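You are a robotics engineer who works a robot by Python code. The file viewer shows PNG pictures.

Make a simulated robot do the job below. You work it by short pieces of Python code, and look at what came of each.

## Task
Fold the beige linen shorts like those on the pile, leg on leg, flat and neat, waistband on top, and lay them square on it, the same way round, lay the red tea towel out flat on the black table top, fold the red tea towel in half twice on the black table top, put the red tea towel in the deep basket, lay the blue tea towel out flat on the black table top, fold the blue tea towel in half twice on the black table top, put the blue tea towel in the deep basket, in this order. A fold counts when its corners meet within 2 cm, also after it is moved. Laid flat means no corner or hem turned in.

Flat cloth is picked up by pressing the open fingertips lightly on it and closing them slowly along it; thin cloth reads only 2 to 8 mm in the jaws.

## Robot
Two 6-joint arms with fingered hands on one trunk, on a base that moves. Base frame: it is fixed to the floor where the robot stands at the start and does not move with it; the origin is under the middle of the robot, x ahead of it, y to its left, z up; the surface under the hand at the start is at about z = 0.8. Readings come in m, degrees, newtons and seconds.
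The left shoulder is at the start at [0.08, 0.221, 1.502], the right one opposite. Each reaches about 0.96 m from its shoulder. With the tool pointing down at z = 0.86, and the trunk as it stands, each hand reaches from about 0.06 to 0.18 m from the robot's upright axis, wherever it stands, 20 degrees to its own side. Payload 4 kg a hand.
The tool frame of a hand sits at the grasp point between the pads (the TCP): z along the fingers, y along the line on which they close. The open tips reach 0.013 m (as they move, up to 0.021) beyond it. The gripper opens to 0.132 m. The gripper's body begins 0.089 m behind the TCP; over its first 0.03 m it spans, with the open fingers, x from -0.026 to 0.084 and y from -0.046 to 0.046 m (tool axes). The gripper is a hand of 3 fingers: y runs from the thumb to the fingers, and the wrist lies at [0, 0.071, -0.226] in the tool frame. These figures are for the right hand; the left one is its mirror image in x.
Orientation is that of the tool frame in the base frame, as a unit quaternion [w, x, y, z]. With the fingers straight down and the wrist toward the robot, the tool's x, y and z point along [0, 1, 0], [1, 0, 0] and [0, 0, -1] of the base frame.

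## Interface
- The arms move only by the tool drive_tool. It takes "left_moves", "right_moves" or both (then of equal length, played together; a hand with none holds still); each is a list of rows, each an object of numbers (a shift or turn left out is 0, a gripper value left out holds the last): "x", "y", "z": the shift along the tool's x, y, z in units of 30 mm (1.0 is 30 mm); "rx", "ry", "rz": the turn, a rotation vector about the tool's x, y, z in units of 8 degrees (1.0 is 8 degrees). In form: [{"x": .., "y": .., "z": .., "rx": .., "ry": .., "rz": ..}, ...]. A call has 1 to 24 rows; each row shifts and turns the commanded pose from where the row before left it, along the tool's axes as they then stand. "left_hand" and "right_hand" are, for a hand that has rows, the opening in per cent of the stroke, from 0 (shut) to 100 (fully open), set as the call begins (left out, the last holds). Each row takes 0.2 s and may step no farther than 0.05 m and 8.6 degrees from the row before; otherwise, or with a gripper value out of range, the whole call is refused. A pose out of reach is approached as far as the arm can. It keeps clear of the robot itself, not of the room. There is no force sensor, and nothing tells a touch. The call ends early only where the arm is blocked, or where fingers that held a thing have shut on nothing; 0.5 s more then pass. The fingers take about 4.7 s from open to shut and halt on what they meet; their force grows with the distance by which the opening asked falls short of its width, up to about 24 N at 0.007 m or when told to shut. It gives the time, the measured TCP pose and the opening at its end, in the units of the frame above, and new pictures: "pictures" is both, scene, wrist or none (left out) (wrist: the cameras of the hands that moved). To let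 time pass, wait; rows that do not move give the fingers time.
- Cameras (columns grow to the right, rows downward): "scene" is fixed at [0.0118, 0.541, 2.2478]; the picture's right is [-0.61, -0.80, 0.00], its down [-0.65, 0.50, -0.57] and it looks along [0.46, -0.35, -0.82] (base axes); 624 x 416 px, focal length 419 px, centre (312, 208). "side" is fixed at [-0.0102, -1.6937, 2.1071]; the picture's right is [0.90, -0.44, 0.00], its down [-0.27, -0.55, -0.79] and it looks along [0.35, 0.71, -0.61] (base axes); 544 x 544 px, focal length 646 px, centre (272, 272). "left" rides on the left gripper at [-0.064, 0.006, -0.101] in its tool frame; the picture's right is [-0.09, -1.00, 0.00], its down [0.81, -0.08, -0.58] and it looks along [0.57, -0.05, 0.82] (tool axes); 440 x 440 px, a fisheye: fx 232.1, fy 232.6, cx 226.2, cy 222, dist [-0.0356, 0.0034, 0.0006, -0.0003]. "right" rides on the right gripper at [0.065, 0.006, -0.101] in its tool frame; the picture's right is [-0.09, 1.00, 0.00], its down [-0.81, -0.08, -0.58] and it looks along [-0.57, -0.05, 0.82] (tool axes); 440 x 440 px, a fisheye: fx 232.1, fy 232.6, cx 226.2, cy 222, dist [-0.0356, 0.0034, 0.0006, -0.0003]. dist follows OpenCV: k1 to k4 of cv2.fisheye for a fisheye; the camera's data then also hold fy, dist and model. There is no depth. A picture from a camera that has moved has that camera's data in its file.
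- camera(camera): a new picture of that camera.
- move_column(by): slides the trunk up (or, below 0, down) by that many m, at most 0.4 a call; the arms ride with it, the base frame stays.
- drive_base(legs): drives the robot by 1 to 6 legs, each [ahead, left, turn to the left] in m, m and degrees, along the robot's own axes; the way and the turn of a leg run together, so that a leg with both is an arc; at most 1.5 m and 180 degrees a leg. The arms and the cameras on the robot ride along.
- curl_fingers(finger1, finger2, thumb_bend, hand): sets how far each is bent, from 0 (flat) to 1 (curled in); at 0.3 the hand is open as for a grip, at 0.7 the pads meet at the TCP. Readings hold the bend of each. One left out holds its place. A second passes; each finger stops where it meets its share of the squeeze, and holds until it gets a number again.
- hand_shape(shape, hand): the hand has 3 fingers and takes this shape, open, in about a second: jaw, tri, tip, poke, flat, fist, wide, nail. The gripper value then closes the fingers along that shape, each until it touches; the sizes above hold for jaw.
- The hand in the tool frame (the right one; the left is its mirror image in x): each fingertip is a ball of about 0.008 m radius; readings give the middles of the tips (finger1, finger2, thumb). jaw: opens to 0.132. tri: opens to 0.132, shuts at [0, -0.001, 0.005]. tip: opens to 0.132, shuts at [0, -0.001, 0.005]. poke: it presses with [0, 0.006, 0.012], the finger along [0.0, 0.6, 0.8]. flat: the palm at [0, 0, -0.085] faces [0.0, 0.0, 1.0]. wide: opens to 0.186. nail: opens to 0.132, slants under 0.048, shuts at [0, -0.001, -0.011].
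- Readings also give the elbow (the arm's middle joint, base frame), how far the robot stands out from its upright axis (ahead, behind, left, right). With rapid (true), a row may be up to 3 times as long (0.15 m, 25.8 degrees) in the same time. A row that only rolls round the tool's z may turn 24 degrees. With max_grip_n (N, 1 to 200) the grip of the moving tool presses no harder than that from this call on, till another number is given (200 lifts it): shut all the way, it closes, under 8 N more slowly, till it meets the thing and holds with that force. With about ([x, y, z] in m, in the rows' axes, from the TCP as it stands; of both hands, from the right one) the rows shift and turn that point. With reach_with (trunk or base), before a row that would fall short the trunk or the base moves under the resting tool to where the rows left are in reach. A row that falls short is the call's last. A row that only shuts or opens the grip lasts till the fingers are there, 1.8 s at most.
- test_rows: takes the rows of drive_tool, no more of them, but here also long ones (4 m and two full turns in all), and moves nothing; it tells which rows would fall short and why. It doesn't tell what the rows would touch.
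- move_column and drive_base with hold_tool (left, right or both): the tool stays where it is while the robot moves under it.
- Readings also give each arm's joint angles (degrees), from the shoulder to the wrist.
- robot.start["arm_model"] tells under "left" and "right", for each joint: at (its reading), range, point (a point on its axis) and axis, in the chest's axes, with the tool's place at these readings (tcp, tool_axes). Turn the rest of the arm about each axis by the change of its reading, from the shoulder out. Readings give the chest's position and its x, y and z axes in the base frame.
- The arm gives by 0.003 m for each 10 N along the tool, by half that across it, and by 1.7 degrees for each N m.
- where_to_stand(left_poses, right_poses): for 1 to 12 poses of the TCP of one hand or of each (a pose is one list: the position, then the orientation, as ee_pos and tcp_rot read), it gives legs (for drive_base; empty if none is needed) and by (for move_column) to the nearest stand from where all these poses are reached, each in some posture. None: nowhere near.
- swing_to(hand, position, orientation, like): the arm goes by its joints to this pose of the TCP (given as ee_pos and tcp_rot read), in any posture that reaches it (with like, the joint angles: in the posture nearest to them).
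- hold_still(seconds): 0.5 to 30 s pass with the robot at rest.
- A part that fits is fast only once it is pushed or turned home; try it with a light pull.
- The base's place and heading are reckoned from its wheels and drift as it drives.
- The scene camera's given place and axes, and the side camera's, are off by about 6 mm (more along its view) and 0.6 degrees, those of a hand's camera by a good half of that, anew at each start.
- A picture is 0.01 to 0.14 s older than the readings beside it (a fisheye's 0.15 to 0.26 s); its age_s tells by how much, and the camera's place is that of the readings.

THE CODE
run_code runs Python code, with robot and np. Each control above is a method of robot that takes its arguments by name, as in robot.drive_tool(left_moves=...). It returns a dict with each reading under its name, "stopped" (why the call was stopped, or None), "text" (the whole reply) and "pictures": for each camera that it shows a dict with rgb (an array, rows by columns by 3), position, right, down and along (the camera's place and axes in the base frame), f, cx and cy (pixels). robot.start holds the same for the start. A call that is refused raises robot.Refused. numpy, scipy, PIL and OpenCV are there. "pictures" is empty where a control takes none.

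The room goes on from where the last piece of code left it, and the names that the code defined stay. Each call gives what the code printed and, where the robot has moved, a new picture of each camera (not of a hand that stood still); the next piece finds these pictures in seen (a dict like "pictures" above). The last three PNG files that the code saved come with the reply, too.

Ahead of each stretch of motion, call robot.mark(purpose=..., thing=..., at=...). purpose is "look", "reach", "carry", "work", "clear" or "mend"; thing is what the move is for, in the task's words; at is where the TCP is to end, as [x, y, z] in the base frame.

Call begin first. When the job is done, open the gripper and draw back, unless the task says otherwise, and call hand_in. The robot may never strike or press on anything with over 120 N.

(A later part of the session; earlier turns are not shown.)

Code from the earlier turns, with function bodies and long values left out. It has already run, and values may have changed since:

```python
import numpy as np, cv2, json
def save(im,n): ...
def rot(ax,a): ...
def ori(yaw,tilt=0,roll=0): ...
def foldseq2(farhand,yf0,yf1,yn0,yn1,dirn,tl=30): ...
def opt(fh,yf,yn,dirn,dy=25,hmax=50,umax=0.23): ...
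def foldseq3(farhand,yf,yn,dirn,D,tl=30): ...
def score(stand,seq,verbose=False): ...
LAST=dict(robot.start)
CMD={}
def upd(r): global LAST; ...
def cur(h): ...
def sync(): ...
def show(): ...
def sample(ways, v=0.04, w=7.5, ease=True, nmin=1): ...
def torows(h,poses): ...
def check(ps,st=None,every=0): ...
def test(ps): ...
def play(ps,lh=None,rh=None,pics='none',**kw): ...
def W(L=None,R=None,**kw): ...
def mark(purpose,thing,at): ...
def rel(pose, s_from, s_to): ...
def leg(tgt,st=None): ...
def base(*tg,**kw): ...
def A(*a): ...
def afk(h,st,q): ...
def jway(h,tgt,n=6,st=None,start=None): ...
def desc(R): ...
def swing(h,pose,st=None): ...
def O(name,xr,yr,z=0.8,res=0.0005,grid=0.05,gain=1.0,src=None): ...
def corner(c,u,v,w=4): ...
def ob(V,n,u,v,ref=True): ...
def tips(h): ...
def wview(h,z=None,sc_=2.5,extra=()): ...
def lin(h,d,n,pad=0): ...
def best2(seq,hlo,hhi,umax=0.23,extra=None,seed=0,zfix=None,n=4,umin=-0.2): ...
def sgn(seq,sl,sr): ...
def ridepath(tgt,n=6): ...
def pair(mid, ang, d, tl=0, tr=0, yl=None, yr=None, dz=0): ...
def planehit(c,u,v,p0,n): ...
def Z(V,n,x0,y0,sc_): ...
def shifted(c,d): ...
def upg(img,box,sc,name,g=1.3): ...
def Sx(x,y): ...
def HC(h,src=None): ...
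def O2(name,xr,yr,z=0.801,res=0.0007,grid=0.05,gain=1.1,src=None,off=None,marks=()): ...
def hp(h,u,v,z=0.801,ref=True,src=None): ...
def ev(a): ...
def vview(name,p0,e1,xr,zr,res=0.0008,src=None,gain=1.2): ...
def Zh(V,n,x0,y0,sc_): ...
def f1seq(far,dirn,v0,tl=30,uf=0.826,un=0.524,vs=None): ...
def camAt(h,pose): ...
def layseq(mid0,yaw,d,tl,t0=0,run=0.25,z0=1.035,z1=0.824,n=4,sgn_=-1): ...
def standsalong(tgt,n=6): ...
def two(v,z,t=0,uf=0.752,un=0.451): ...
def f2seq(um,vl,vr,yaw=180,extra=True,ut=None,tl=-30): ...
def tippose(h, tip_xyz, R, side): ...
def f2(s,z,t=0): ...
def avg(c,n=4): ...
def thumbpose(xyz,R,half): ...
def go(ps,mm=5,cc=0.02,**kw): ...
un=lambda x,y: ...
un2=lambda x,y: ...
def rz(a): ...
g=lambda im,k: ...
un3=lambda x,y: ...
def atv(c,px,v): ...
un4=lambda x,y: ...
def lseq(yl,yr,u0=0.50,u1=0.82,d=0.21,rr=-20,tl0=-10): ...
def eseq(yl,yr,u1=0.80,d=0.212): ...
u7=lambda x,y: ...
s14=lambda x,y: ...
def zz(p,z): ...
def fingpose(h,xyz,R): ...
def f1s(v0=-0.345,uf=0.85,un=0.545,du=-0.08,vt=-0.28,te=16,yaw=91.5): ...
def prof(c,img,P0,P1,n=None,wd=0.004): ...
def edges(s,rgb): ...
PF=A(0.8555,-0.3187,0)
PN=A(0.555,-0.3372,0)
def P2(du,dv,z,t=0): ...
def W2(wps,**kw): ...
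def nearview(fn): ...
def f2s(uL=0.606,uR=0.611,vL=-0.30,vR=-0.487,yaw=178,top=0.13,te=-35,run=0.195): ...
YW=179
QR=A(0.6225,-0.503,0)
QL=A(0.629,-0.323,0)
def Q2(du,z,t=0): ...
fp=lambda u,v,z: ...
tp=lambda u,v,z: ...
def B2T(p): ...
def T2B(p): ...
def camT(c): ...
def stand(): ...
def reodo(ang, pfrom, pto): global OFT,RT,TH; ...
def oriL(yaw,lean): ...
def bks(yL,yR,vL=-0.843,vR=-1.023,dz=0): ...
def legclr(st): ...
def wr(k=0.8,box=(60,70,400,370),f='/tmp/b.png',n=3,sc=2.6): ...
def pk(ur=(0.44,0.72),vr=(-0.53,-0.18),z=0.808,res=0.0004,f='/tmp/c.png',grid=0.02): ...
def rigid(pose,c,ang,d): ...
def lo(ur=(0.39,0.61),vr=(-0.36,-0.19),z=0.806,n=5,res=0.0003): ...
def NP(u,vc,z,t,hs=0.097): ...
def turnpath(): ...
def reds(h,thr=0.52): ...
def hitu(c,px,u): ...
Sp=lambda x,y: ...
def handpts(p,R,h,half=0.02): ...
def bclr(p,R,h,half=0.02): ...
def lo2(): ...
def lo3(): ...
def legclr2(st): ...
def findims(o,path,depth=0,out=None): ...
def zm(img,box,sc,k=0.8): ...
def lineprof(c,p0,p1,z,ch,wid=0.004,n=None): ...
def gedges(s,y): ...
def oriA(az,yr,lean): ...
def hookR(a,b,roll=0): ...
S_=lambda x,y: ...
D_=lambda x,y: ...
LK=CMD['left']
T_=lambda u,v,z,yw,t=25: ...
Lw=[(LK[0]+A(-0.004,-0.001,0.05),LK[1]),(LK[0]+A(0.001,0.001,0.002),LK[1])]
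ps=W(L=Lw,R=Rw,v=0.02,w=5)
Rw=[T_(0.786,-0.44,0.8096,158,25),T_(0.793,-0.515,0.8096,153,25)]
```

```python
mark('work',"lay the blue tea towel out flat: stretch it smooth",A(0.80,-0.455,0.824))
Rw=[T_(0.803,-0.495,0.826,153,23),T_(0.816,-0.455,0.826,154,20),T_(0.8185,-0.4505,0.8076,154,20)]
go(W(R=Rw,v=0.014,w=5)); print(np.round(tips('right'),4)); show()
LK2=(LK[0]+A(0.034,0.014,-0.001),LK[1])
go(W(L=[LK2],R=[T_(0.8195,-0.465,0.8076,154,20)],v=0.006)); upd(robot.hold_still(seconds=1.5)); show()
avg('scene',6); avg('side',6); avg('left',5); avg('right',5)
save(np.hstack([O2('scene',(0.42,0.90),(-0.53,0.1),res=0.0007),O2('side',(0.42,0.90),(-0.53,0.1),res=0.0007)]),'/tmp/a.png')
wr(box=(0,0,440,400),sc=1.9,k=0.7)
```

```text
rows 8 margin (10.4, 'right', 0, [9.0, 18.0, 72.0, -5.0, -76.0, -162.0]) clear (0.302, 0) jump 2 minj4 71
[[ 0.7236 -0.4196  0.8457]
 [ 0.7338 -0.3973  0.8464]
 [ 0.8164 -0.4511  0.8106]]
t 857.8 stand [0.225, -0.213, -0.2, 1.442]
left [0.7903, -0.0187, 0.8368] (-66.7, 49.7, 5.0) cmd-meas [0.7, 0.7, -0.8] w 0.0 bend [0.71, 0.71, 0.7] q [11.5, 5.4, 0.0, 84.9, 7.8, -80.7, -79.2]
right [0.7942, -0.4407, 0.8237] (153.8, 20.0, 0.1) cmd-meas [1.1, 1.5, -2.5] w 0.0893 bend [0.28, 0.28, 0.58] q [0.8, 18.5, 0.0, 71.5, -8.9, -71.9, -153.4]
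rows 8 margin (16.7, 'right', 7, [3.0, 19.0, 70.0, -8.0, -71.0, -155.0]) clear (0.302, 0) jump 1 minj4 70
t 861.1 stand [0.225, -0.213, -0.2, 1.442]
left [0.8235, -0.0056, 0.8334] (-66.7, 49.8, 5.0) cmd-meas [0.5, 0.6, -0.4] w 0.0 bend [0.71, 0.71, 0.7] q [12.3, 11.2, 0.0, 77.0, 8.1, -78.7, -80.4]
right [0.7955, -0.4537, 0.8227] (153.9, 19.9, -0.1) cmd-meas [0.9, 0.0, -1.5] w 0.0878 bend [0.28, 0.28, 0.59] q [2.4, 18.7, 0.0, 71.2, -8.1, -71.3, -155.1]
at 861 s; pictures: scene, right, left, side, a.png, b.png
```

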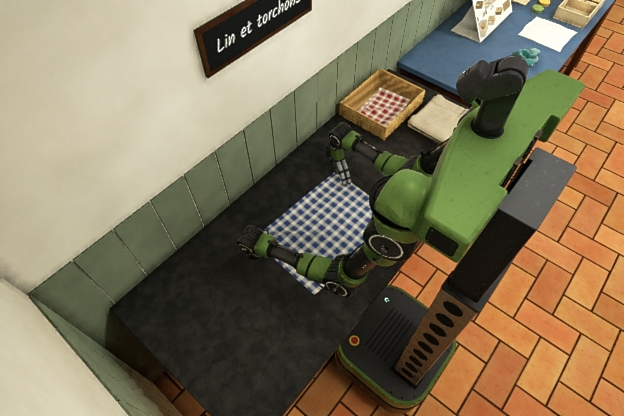

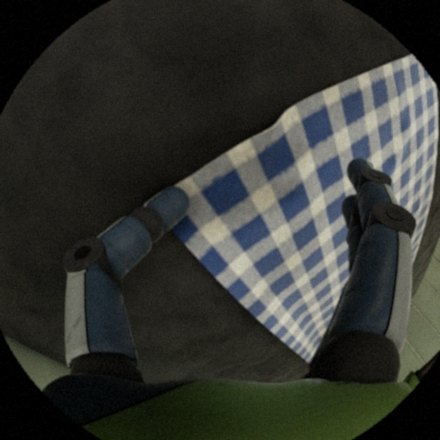

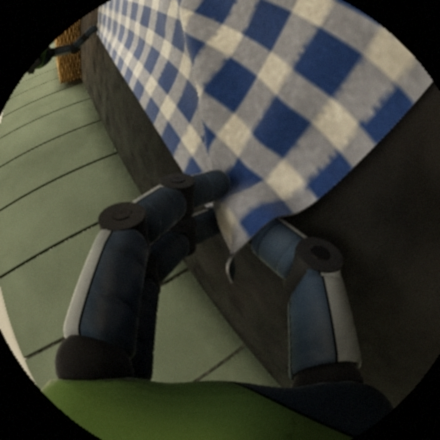

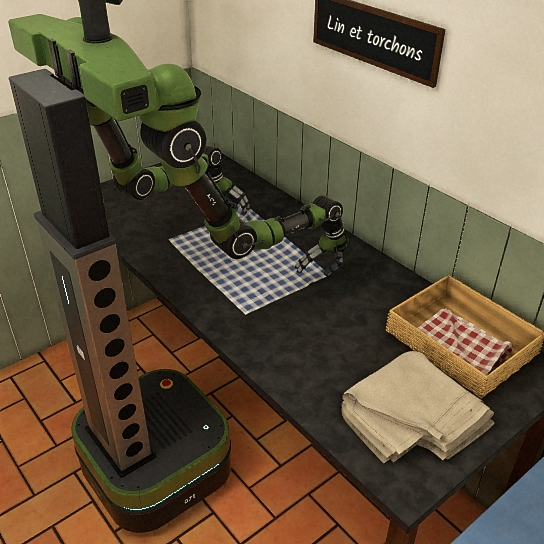

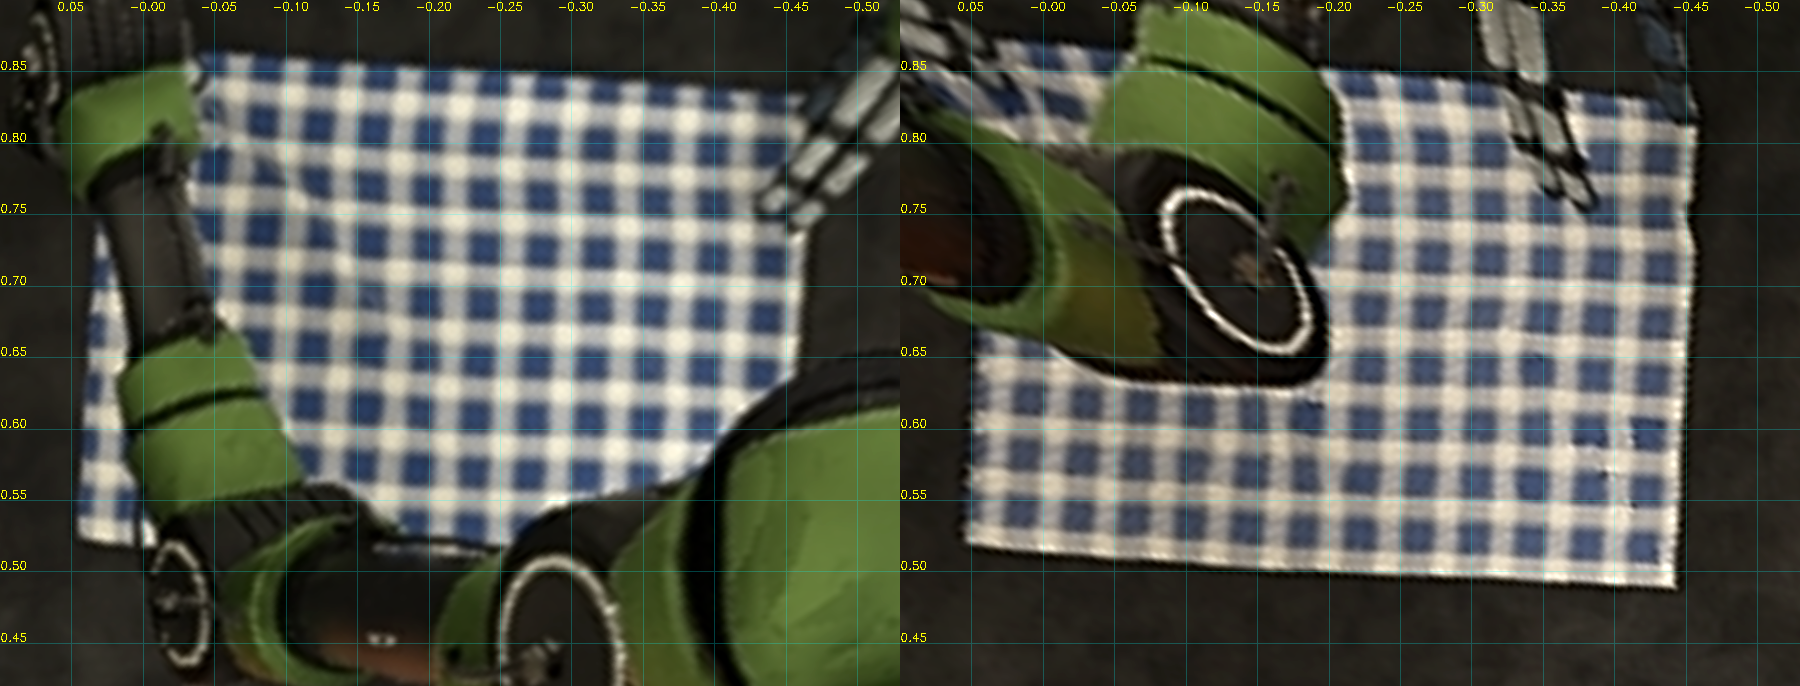

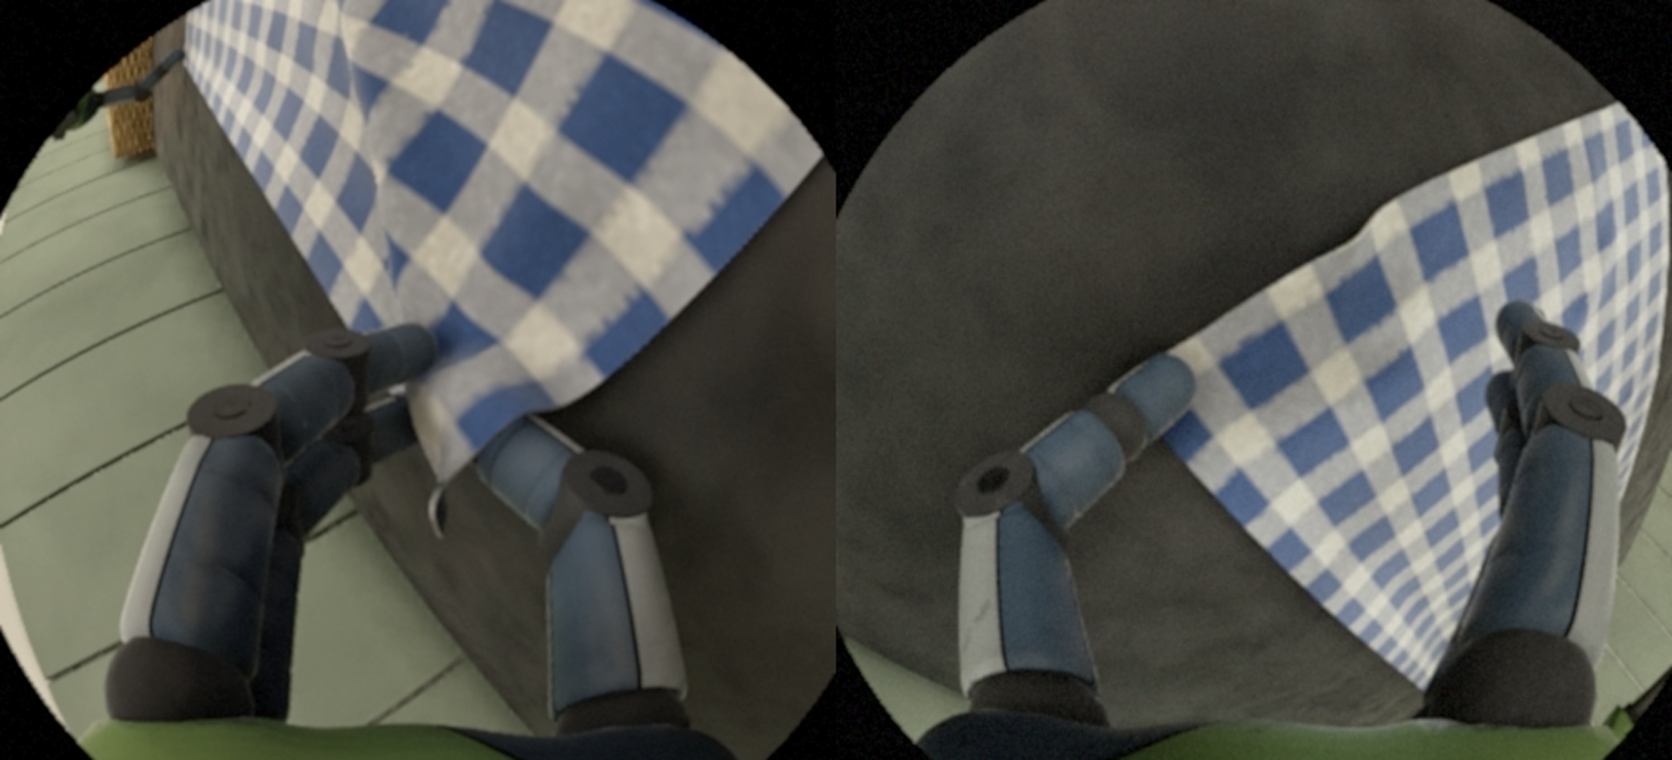

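```python
mark('clear',"blue tea towel's left corner",A(0.84,0.07,0.88))
p0,R0=CMD['left']
go({'left':lin('left',(0,0,0.002),2,1)},lh=14)
go(W(L=[(p0+A(0.006,0.028,0.002),R0),(p0+A(0.012,0.058,0.004),R0),(p0+A(0.012,0.075,0.04),oriA(-58,-6,46))],v=0.014)); show()
avg('scene',6); avg('side',6); avg('left',5)
save(np.hstack([O2('scene',(0.45,0.92),(-0.53,0.1),res=0.0007),O2('side',(0.45,0.92),(-0.53,0.1),res=0.0007)]),'/tmp/a.png')
save(zm(seen['left']['rgb'],(60,0,440,300),2.8,0.7),'/tmp/b.png')
```

```text
rows 3 margin (36.5, 'left', 2, [12.0, 11.0, 77.0, 8.0, -79.0, -80.0]) clear (0.302, 0) jump 0 minj4 77
rows 9 margin (26.5, 'left', 8, [19.0, 16.0, 78.0, 5.0, -89.0, -81.0]) clear (0.302, 0) jump 3 minj4 71
t 864.5 stand [0.225, -0.213, -0.2, 1.442]
left [0.8354, 0.0698, 0.873] (-62.1, 45.8, 3.1) cmd-meas [0.6, 0.2, 0.0] w 0.0194 bend [0.64, 0.64, 0.64] q [19.0, 16.4, 0.0, 78.1, 5.0, -89.0, -80.9]
right [0.7953, -0.4542, 0.8229] (153.9, 20.0, 0.1) cmd-meas [1.0, 0.5, -1.7] w 0.0882 bend [0.28, 0.28, 0.59] q [2.4, 18.7, 0.0, 71.2, -8.2, -71.4, -155.1]
at 864 s; pictures: scene, left, side, a.png, b.png
```

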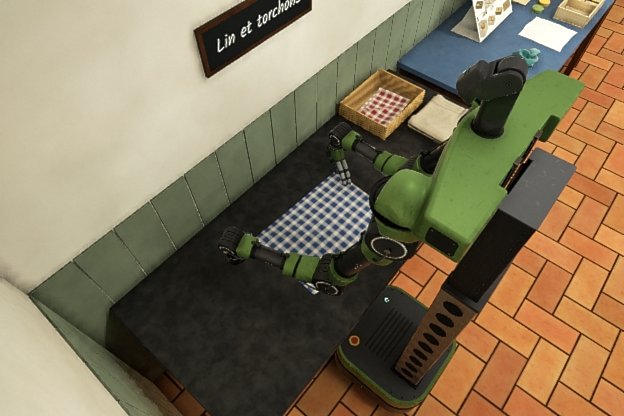

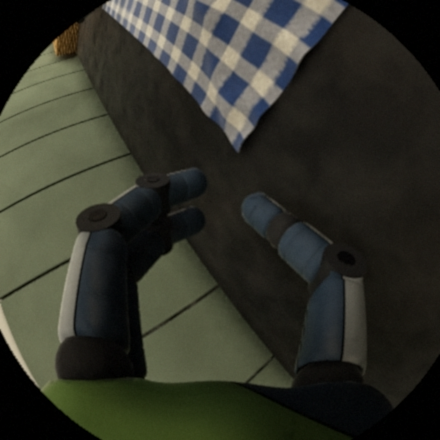

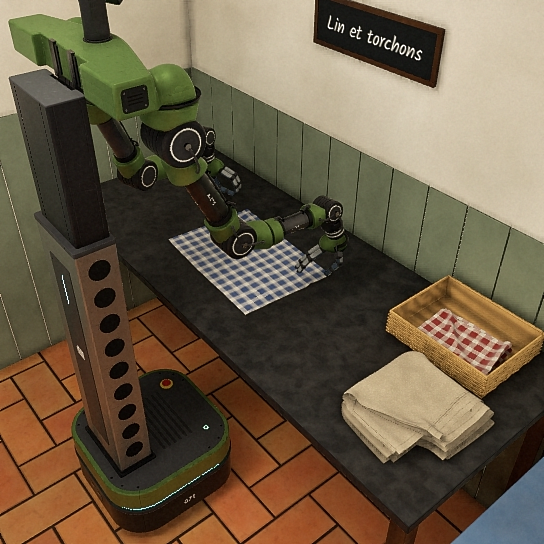

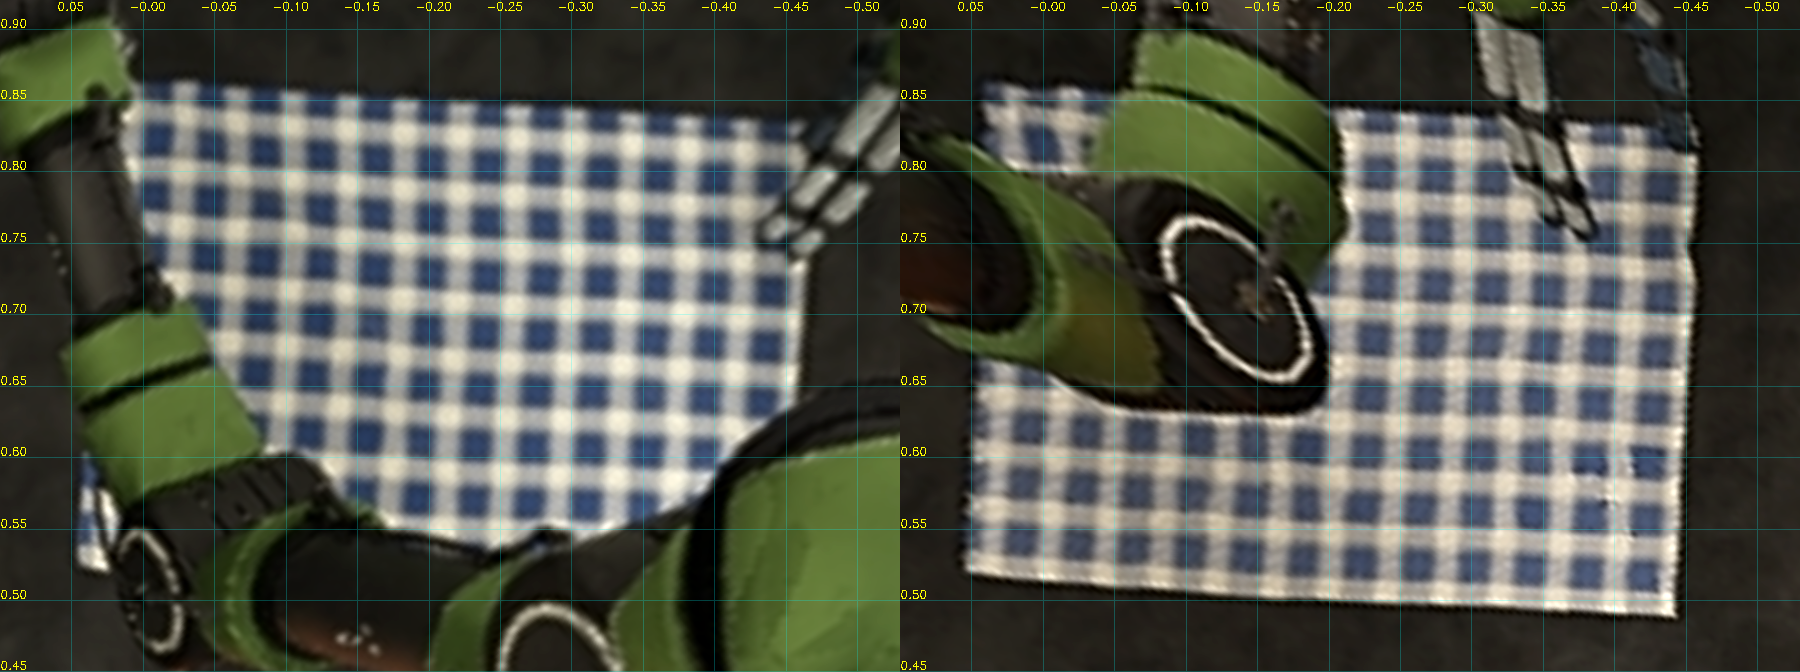

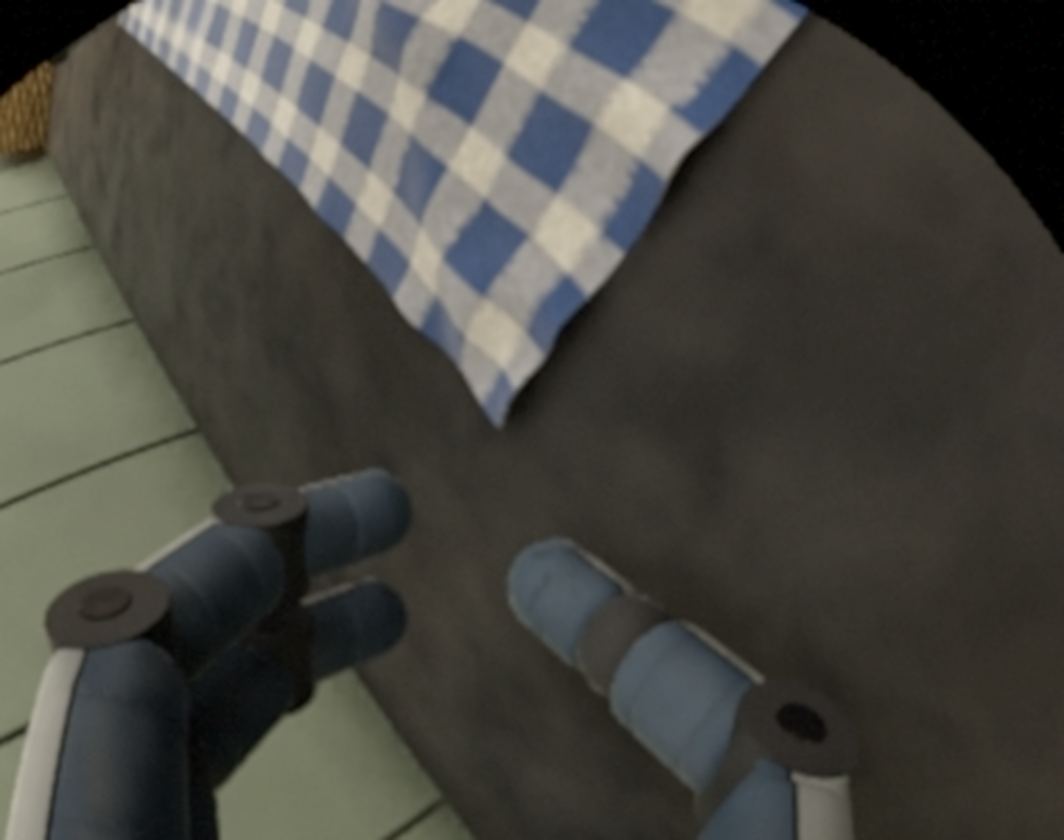

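```python
print(PF,PN,YW,QL,QR)
CT=A(0.677,-0.208,0); ROT=-3.5
def F1(du,dv,z,t=0,rotd=0,hs=0.149):
    a=ROT+rotd; e=rot('z',a)@A(1,0,0)
    c=CT+A(du,dv,z); return (c+hs*e,ori(90+a+1,t)),(c-hs*e,ori(90+a+1,t))
def seq1(dv0=0.105,du=-0.07):
    return [F1(0,0,0.87),F1(0,0,0.813),F1(du*0.5,dv0*0.4,0.93,-4,1.5),F1(du,dv0,1.062,-10,3.5),F1(du,dv0-0.075,1.029,-4,3.5),F1(du,dv0-0.155,0.955,5,3.5),F1(du,dv0-0.268,0.828,16,3.5)]
sq=seq1()
for st in ((0.24,0.19,-75,1.442),(0.235,0.19,-80,1.442),(0.24,0.16,-75,1.442)):
    print(st,round(legclr2(st),3),round(score(st,sq,True),1))
e=lambda st:max(0,0.03-legclr2(st))*800+sgn(sq,1,-1)(st)
print(best2(sq,-100,-55,0.24,extra=e,zfix=1.442,n=2))
```

```text
[ 0.8555 -0.3187  0.    ] [ 0.555  -0.3372  0.    ] 179 [ 0.629 -0.323  0.   ] [ 0.6225 -0.503   0.    ]
{'left': [33.0, 14.0, 83.0, 31.0, -72.0, 126.0], 'right': [-54.0, 21.0, 73.0, -38.0, -82.0, -107.0]} clr 0.064
{'left': [33.0, 14.0, 73.0, 33.0, -64.0, 121.0], 'right': [-54.0, 22.0, 62.0, -39.0, -74.0, -100.0]} clr 0.067
{'left': [36.0, 5.0, 105.0, 34.0, -81.0, 131.0], 'right': [-59.0, 13.0, 93.0, -42.0, -92.0, -112.0]} clr 0.066
{'left': [45.0, 1.0, 132.0, 41.0, -98.0, 140.0], 'right': [-68.0, 13.0, 116.0, -53.0, -109.0, -125.0]} clr 0.026
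{'left': [32.0, 7.0, 120.0, 30.0, -93.0, 145.0], 'right': [-55.0, 14.0, 110.0, -41.0, -102.0, -127.0]} clr 0.101
{'left': [22.0, 15.0, 97.0, 20.0, -83.0, 147.0], 'right': [-42.0, 18.0, 93.0, -28.0, -90.0, -129.0]} clr 0.124
{'left': [13.0, 43.0, 31.0, 13.0, -53.0, 147.0], 'right': [-29.0, 37.0, 42.0, -18.0, -62.0, -130.0]} clr 0.149
(0.24, 0.19, -75, 1.442) 0.027 -1.0
{'left': [41.0, 13.0, 85.0, 32.0, -74.0, 124.0], 'right': [-58.0, 25.0, 67.0, -38.0, -79.0, -106.0]} clr 0.054
{'left': [41.0, 13.0, 75.0, 34.0, -66.0, 119.0], 'right': [-58.0, 27.0, 55.0, -40.0, -71.0, -99.0]} clr 0.057
{'left': [44.0, 4.0, 106.0, 35.0, -83.0, 128.0], 'right': [-63.0, 17.0, 89.0, -41.0, -90.0, -112.0]} clr 0.054
{'left': [54.0, 0.0, 132.0, 44.0, -100.0, 138.0], 'right': [-71.0, 15.0, 113.0, -52.0, -107.0, -125.0]} clr 0.006
{'left': [40.0, 6.0, 121.0, 32.0, -94.0, 143.0], 'right': [-59.0, 17.0, 106.0, -41.0, -100.0, -127.0]} clr 0.082
{'left': [29.0, 14.0, 99.0, 21.0, -84.0, 145.0], 'right': [-47.0, 21.0, 88.0, -28.0, -88.0, -129.0]} clr 0.118
{'left': [19.0, 38.0, 40.0, 13.0, -58.0, 147.0], 'right': [-34.0, 46.0, 24.0, -20.0, -54.0, -127.0]} clr 0.143
(0.235, 0.19, -80, 1.442) 0.035 -8.0
{'left': [36.0, 11.0, 88.0, 32.0, -75.0, 124.0], 'right': [-58.0, 19.0, 76.0, -38.0, -84.0, -105.0]} clr 0.052
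{'left': [36.0, 11.0, 78.0, 34.0, -67.0, 119.0], 'right': [-58.0, 20.0, 64.0, -39.0, -77.0, -98.0]} clr 0.055
{'left': [40.0, 2.0, 108.0, 35.0, -83.0, 128.0], 'right': [-63.0, 12.0, 95.0, -43.0, -95.0, -110.0]} clr 0.053
{'left': [50.0, -1.0, 134.0, 44.0, -101.0, 138.0], 'right': [-73.0, 12.0, 117.0, -55.0, -112.0, -123.0]} clr -0.000
{'left': [36.0, 4.0, 123.0, 32.0, -95.0, 142.0], 'right': [-59.0, 13.0, 112.0, -43.0, -104.0, -125.0]} clr 0.081
{'left': [24.0, 12.0, 102.0, 21.0, -85.0, 145.0], 'right': [-46.0, 15.0, 96.0, -29.0, -92.0, -127.0]} clr 0.118
{'left': [14.0, 34.0, 46.0, 13.0, -60.0, 148.0], 'right': [-32.0, 31.0, 51.0, -18.0, -67.0, -130.0]} clr 0.143
(0.24, 0.16, -75, 1.442) 0.057 -0.1
((0.24, 0.185, -76.8, 1.442), 6.1)
at 864 s; pictures: none, as the robot has not moved
```

```python
SF=(0.238,0.176,-76,1.442); st0=stand()
pl,pr=F1(0,0.01,0.90); pl=rel(pl,SF,st0); pr=rel(pr,SF,st0)
print(pl[0].round(3),desc(pl[1]),pr[0].round(3),desc(pr[1]))
p0,R0=CMD['right']
Lw=[(A(0.83,0.11,0.90),oriA(-20,0,40)),(A(0.82,0.16,0.91),oriA(15,15,30)),(A(0.79,0.21,0.91),oriA(30,55,17)),(A(0.765,0.245,0.905),oriA(35,95,7)),pl]
Rw=[(p0+A(0,0,0.04),R0),(A(0.77,-0.38,0.895),ori(155,14)),(A(0.73,-0.26,0.90),ori(158,8)),(A(0.69,-0.13,0.90),ori(161,3)),pr]
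ps=W(L=Lw,R=Rw,v=0.04,w=8); check(ps,every=3)
```

```text
[0.741 0.263 0.9  ] (163.3, 0.0, 0.0) [ 0.65  -0.021  0.9  ] (163.3, 0.0, 0.0)
0 {'left': [19.0, 15.0, 79.0, 5.0, -90.0, -77.0], 'right': [3.0, 19.0, 71.0, -8.0, -72.0, -155.0]} 0.302
3 {'left': [18.0, 12.0, 88.0, 2.0, -97.0, -53.0], 'right': [3.0, 18.0, 75.0, -8.0, -75.0, -156.0]} 0.302
6 {'left': [17.0, 12.0, 91.0, 1.0, -104.0, -28.0], 'right': [2.0, 17.0, 80.0, -8.0, -78.0, -156.0]} 0.302
9 {'left': [18.0, 14.0, 90.0, 6.0, -110.0, -5.0], 'right': [-3.0, 14.0, 88.0, -11.0, -81.0, -152.0]} 0.302
12 {'left': [20.0, 16.0, 88.0, 13.0, -113.0, 18.0], 'right': [-10.0, 11.0, 94.0, -15.0, -82.0, -147.0]} 0.301
15 {'left': [25.0, 17.0, 86.0, 24.0, -112.0, 39.0], 'right': [-17.0, 9.0, 97.0, -19.0, -83.0, -141.0]} 0.301
18 {'left': [29.0, 17.0, 86.0, 33.0, -108.0, 60.0], 'right': [-26.0, 8.0, 98.0, -23.0, -84.0, -134.0]} 0.275
21 {'left': [33.0, 16.0, 87.0, 38.0, -100.0, 79.0], 'right': [-36.0, 9.0, 95.0, -28.0, -85.0, -126.0]} 0.22
24 {'left': [36.0, 15.0, 88.0, 39.0, -91.0, 98.0], 'right': [-45.0, 13.0, 91.0, -33.0, -86.0, -119.0]} 0.159
27 {'left': [37.0, 12.0, 90.0, 34.0, -82.0, 119.0], 'right': [-55.0, 18.0, 82.0, -37.0, -87.0, -111.0]} 0.083
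29 {'left': [37.0, 12.0, 91.0, 32.0, -79.0, 127.0], 'right': [-58.0, 21.0, 79.0, -38.0, -87.0, -108.0]} 0.055
rows 30 margin (1.9, 'left', 12, [20.0, 16.0, 88.0, 13.0, -113.0, 18.0]) clear (0.055, 29) jump 8 minj4 71
at 864 s; pictures: none, as the robot has not moved
```

```python
Lw=[(A(0.83,0.11,0.895),oriA(-20,0,42)),(A(0.82,0.16,0.90),oriA(15,18,37)),(A(0.795,0.21,0.90),oriA(30,58,24)),(A(0.77,0.245,0.90),oriA(35,97,10)),pl]
ps=W(L=Lw,R=Rw,v=0.04,w=8)
m=check(ps)
mark('reach',"blue tea towel's midline",A(0.677,-0.208,0.813))
go({h:ps[h][:4] for h in ps}); go({h:ps[h][4:] for h in ps},lh=24,rh=24)
ridepath(SF[:3],3)
for c in ('scene','side'): avg(c,6)
save(np.hstack([O2('scene',(0.45,0.92),(-0.53,0.1),res=0.0007),O2('side',(0.45,0.92),(-0.53,0.1),res=0.0007)]),'/tmp/a.png')
```

```text
rows 30 margin (10.6, 'left', 12, [21.0, 11.0, 91.0, 14.0, -104.0, 17.0]) clear (0.055, 29) jump 8 minj4 71
rows 4 margin (16.0, 'right', 3, [3.0, 18.0, 75.0, -8.0, -75.0, -156.0]) clear (0.302, 0) jump 8 minj4 71
rows 26 margin (10.6, 'left', 8, [21.0, 11.0, 91.0, 14.0, -104.0, 17.0]) clear (0.055, 25) jump 8 minj4 76
[0.23, -0.21, -0.2, 1.44] [[0.741, 0.263, 0.9], [0.65, -0.021, 0.9]]
[0.17, -0.09, -25.47, 1.44] [[0.84, 0.124, 0.9], [0.636, -0.094, 0.9]]
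[0.17, 0.05, -50.73, 1.44] [[0.87, -0.043, 0.9], [0.593, -0.153, 0.9]]
[0.24, 0.18, -76.0, 1.44] [[0.826, -0.207, 0.9], [0.528, -0.189, 0.9]]
at 872 s; pictures: scene, right, left, side, a.png
```

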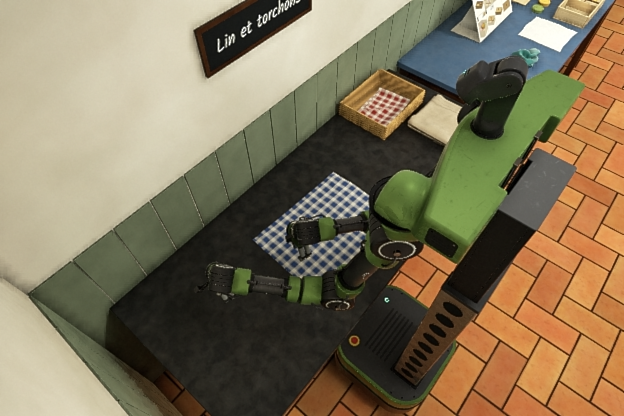

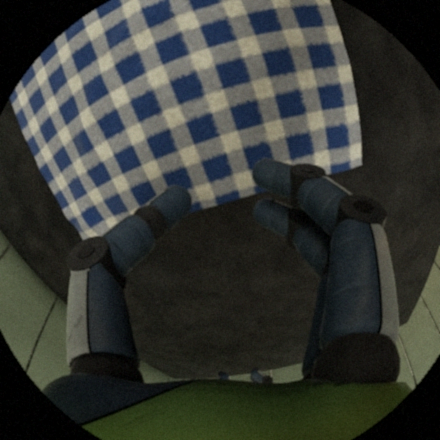

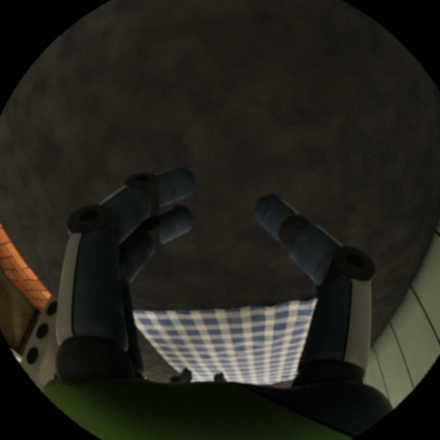

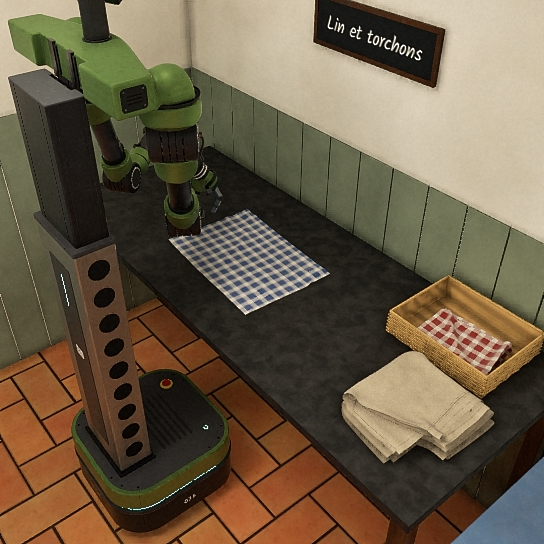

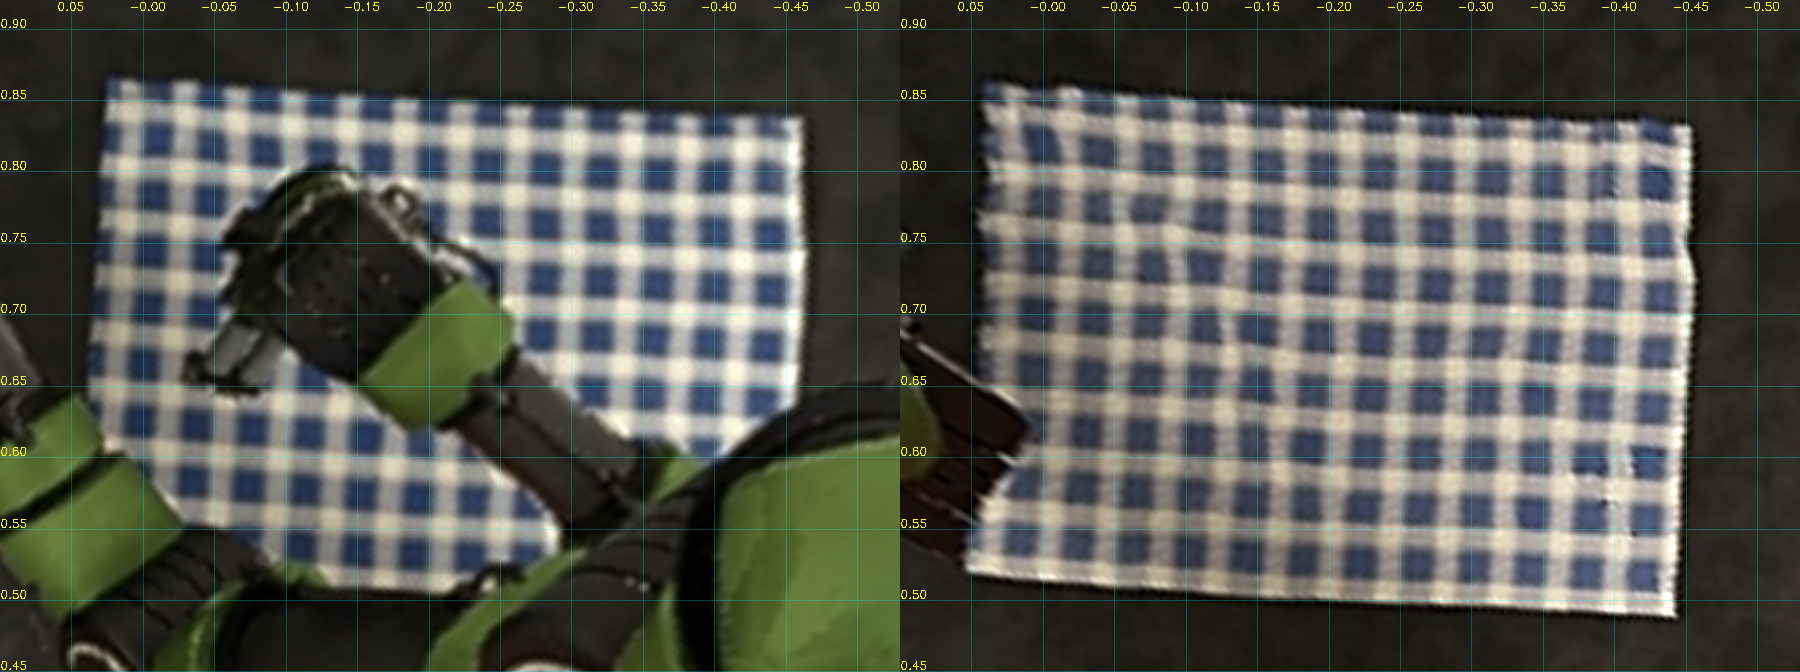

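```python
base(SF[:3]); show()
for c in ('left','right','scene','side'): avg(c,5)
save(np.vstack([O2('left',(0.74,0.92),(-0.50,0.08),z=0.8015,res=0.0004,grid=0.02),O2('right',(0.46,0.64),(-0.50,0.08),z=0.8015,res=0.0004,grid=0.02)]),'/tmp/a.png')
```

```text
STOPPED: stopped in leg 1: the robot was blocked (the scanner: something stands in the base's way); the commanded pose is now the measured one
legs [[-0.2477, 0.3383, -75.8]] -> [0.232, 0.176, -73.4, 1.442]
t 880.2 stand [0.232, 0.176, -73.4, 1.442]
left [0.8397, -0.1806, 0.9003] (90.1, -0.2, -0.2) cmd-meas [0.0, 0.0, 0.0] w 0.0322 bend [0.61, 0.6, 0.6] q [37.4, 12.0, 0.0, 91.7, 32.0, -78.9, 126.7]
right [0.541, -0.1749, 0.9007] (90.0, 0.2, 0.2) cmd-meas [0.0, 0.0, 0.0] w 0.031 bend [0.6, 0.6, 0.61] q [-57.9, 21.1, 0.0, 78.9, -38.2, -87.9, -108.3]
at 880 s; pictures: scene, right, left, side, a.png
```

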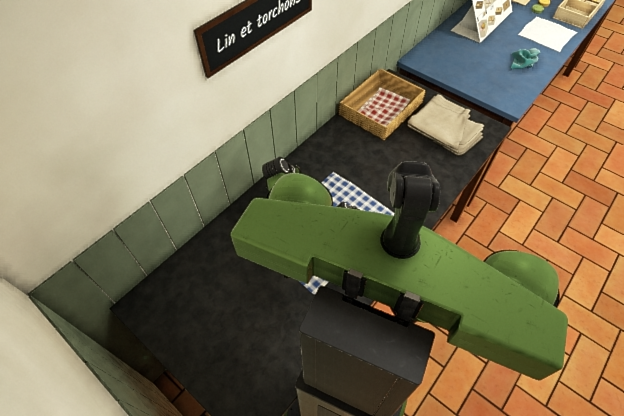

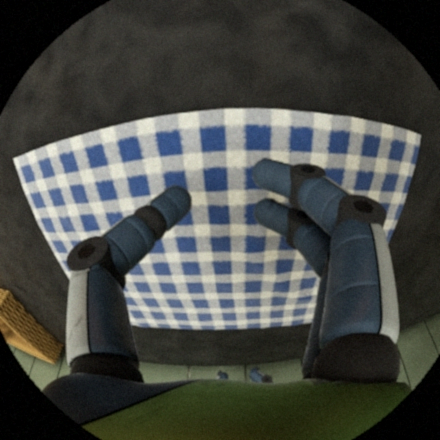

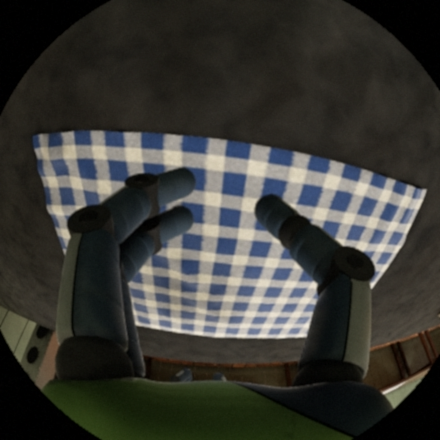

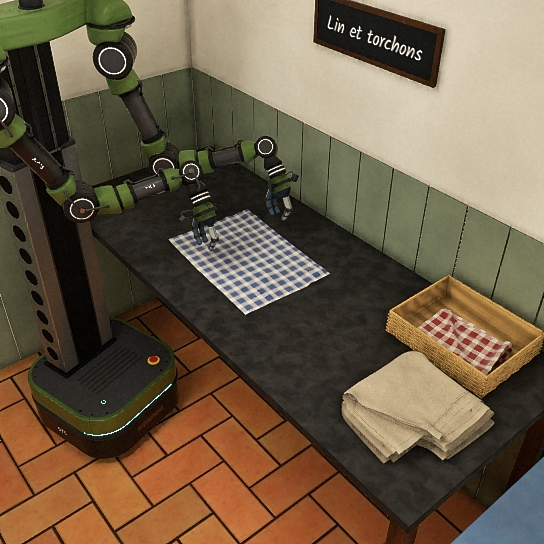

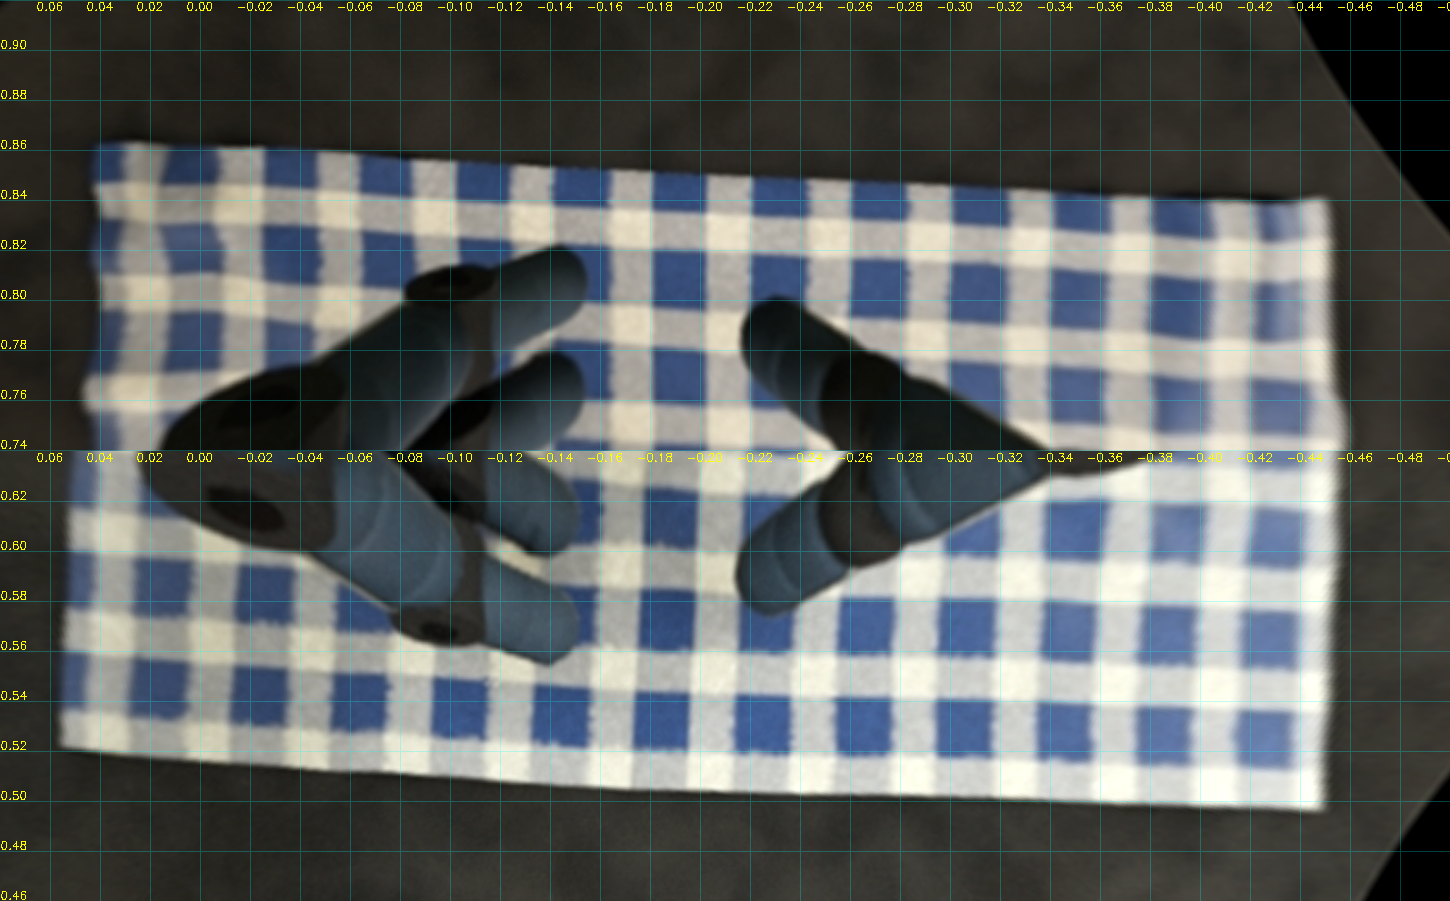

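```python
PF=A(0.8255,-0.203,0); PN=A(0.5285,-0.196,0); YW=88
print(round(score(stand(),[P2(0,0,0.813),P2(-0.07,0.10,1.062,-10),P2(-0.07,0.025,1.029,-4),P2(-0.07,-0.168,0.828,16)],True),1))
go(W2([P2(0,0,0.836)],v=0.02)); show()
for c in ('left','right'): avg(c,5)
save(np.hstack([O2('left',(0.78,0.88),(-0.27,-0.13),z=0.8015,res=0.0002,grid=0.01,marks=tips('left')),O2('right',(0.48,0.58),(-0.27,-0.13),z=0.8015,res=0.0002,grid=0.01,marks=tips('right'))]),'/tmp/a.png')
print(np.round(tips('left'),4),np.round(tips('right'),4))
```

```text
{'left': [34.0, 13.0, 75.0, 34.0, -66.0, 119.0], 'right': [-55.0, 21.0, 63.0, -39.0, -75.0, -99.0]} clr 0.065
{'left': [45.0, 2.0, 130.0, 44.0, -101.0, 137.0], 'right': [-70.0, 14.0, 115.0, -56.0, -113.0, -122.0]} clr 0.009
{'left': [32.0, 7.0, 119.0, 33.0, -94.0, 141.0], 'right': [-57.0, 14.0, 110.0, -44.0, -105.0, -123.0]} clr 0.086
{'left': [12.0, 41.0, 33.0, 14.0, -55.0, 143.0], 'right': [-30.0, 33.0, 49.0, -19.0, -67.0, -126.0]} clr 0.143
1.5
rows 5 margin (28.7, 'right', 0, [-57.0, 21.0, 77.0, -38.0, -86.0, -107.0]) clear (0.055, 0) jump 3 minj4 68
t 881.7 stand [0.232, 0.176, -73.4, 1.442]
left [0.8256, -0.2033, 0.8361] (88.3, 0.1, -0.0) cmd-meas [-0.1, 0.3, -0.1] w 0.0322 bend [0.61, 0.6, 0.6] q [34.2, 12.6, 0.0, 80.3, 33.1, -69.4, 121.9]
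right [0.5285, -0.196, 0.836] (88.4, -0.1, 0.0) cmd-meas [-0.0, -0.0, 0.0] w 0.031 bend [0.6, 0.6, 0.61] q [-55.4, 20.6, 0.0, 68.7, -39.1, -78.9, -102.1]
[[ 0.838  -0.1795  0.8309]
 [ 0.8151 -0.1795  0.831 ]
 [ 0.8246 -0.2287  0.8317]] [[ 0.5167 -0.1715  0.8312]
 [ 0.5413 -0.172   0.8304]
 [ 0.5273 -0.2216  0.8322]]
at 882 s; pictures: scene, right, left, side, a.png
```

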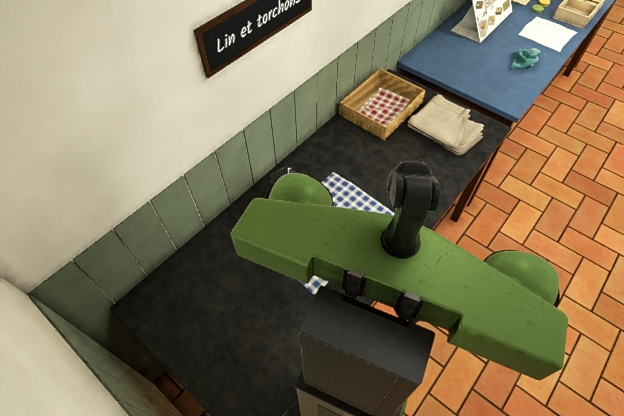

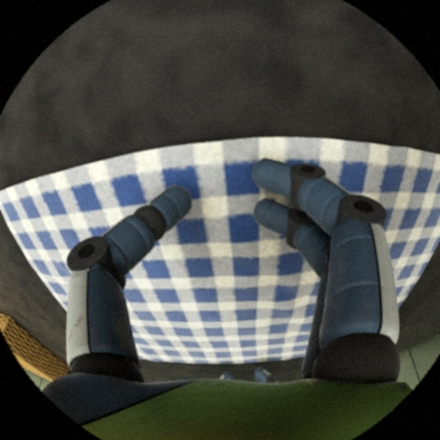

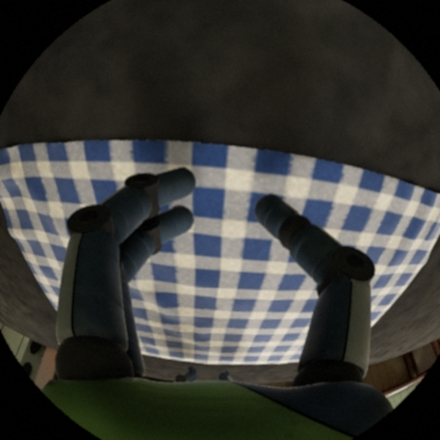

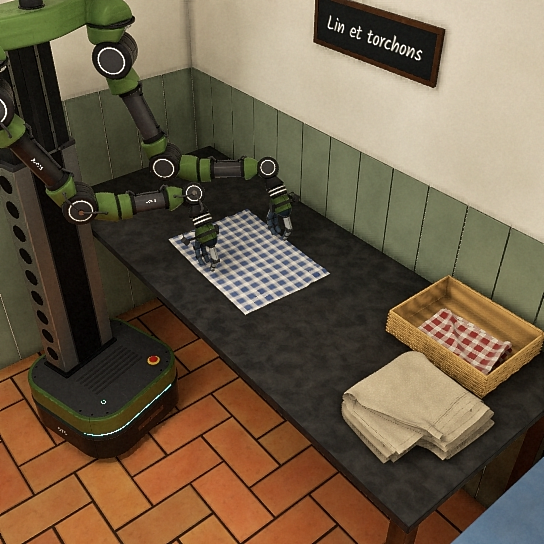

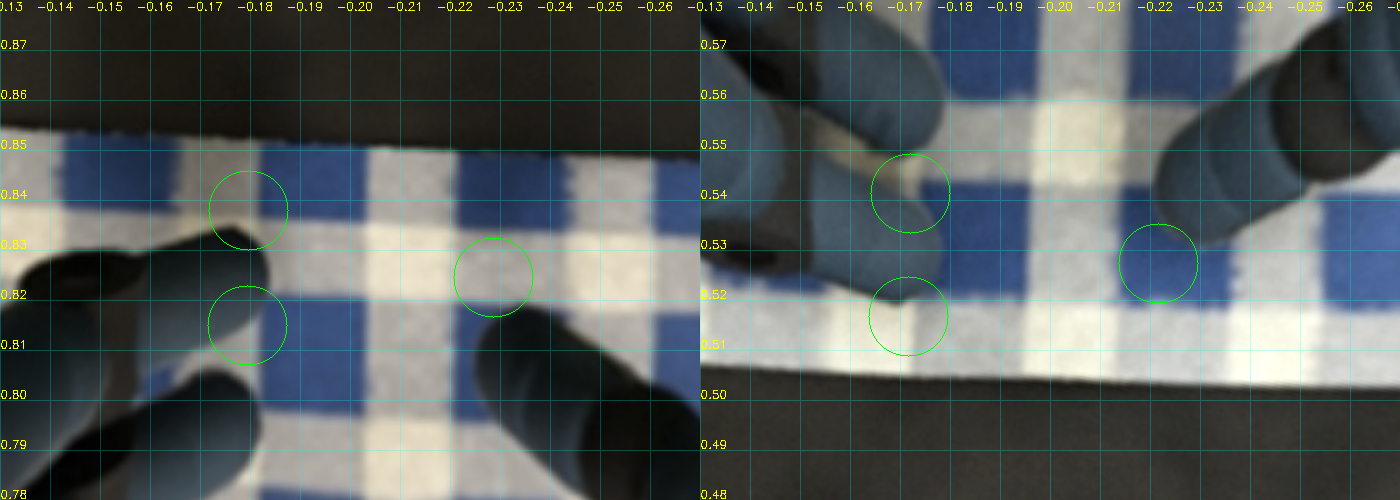

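```python
mark('work',"fold the blue tea towel in half: pinch the midline",A(0.677,-0.2,0.813))
go(W2([P2(0,0,0.8132)],v=0.012)); show()
go({h:lin(h,(0,0,0),1,7) for h in('left','right')},lh=0,rh=0,max_grip_n=14); show(); print(LAST['left_fingertips'],LAST['right_fingertips'])
wr(k=0.6,box=(110,90,350,300),sc=3.5,n=6)
```

```text
rows 4 margin (37.0, 'right', 0, [-55.0, 21.0, 67.0, -39.0, -78.0, -101.0]) clear (0.063, 0) jump 2 minj4 63
t 882.9 stand [0.232, 0.176, -73.4, 1.442]
left [0.8253, -0.2028, 0.8147] (88.3, 0.0, 0.0) cmd-meas [0.2, -0.2, -1.5] w 0.0325 bend [0.61, 0.6, 0.6] q [34.3, 12.9, 0.0, 76.1, 33.9, -66.2, 119.6]
right [0.5285, -0.1963, 0.8153] (87.9, -0.2, -0.1) cmd-meas [0.0, 0.3, -2.1] w 0.0312 bend [0.61, 0.6, 0.61] q [-55.4, 21.4, 0.0, 63.9, -39.7, -76.1, -99.1]
rows 8 margin (39.7, 'right', 7, [-55.0, 21.0, 63.0, -39.0, -75.0, -99.0]) clear (0.065, 7) jump 0 minj4 63
t 886.7 stand [0.232, 0.176, -73.4, 1.442]
left [0.8256, -0.2034, 0.8143] (88.3, -0.1, 0.0) cmd-meas [-0.1, 0.4, -1.1] w 0.0 bend [0.73, 0.73, 0.68] q [34.3, 12.9, 0.0, 76.0, 34.1, -66.1, 119.5]
right [0.5285, -0.1965, 0.8144] (87.9, -0.1, 0.0) cmd-meas [0.0, 0.5, -1.2] w 0.0022 bend [0.72, 0.73, 0.68] q [-55.3, 21.5, 0.0, 63.7, -39.7, -76.1, -99.1]
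[[-0.0123, 0.0013, 0.0042], [0.0119, -0.0003, 0.0051], [-0.0003, -0.0106, 0.0021]] [[0.0118, 0.0024, 0.005], [-0.0123, 0.0016, 0.0028], [-0.0003, -0.0096, 0.002]]
at 887 s; pictures: scene, right, left, side, b.png
```

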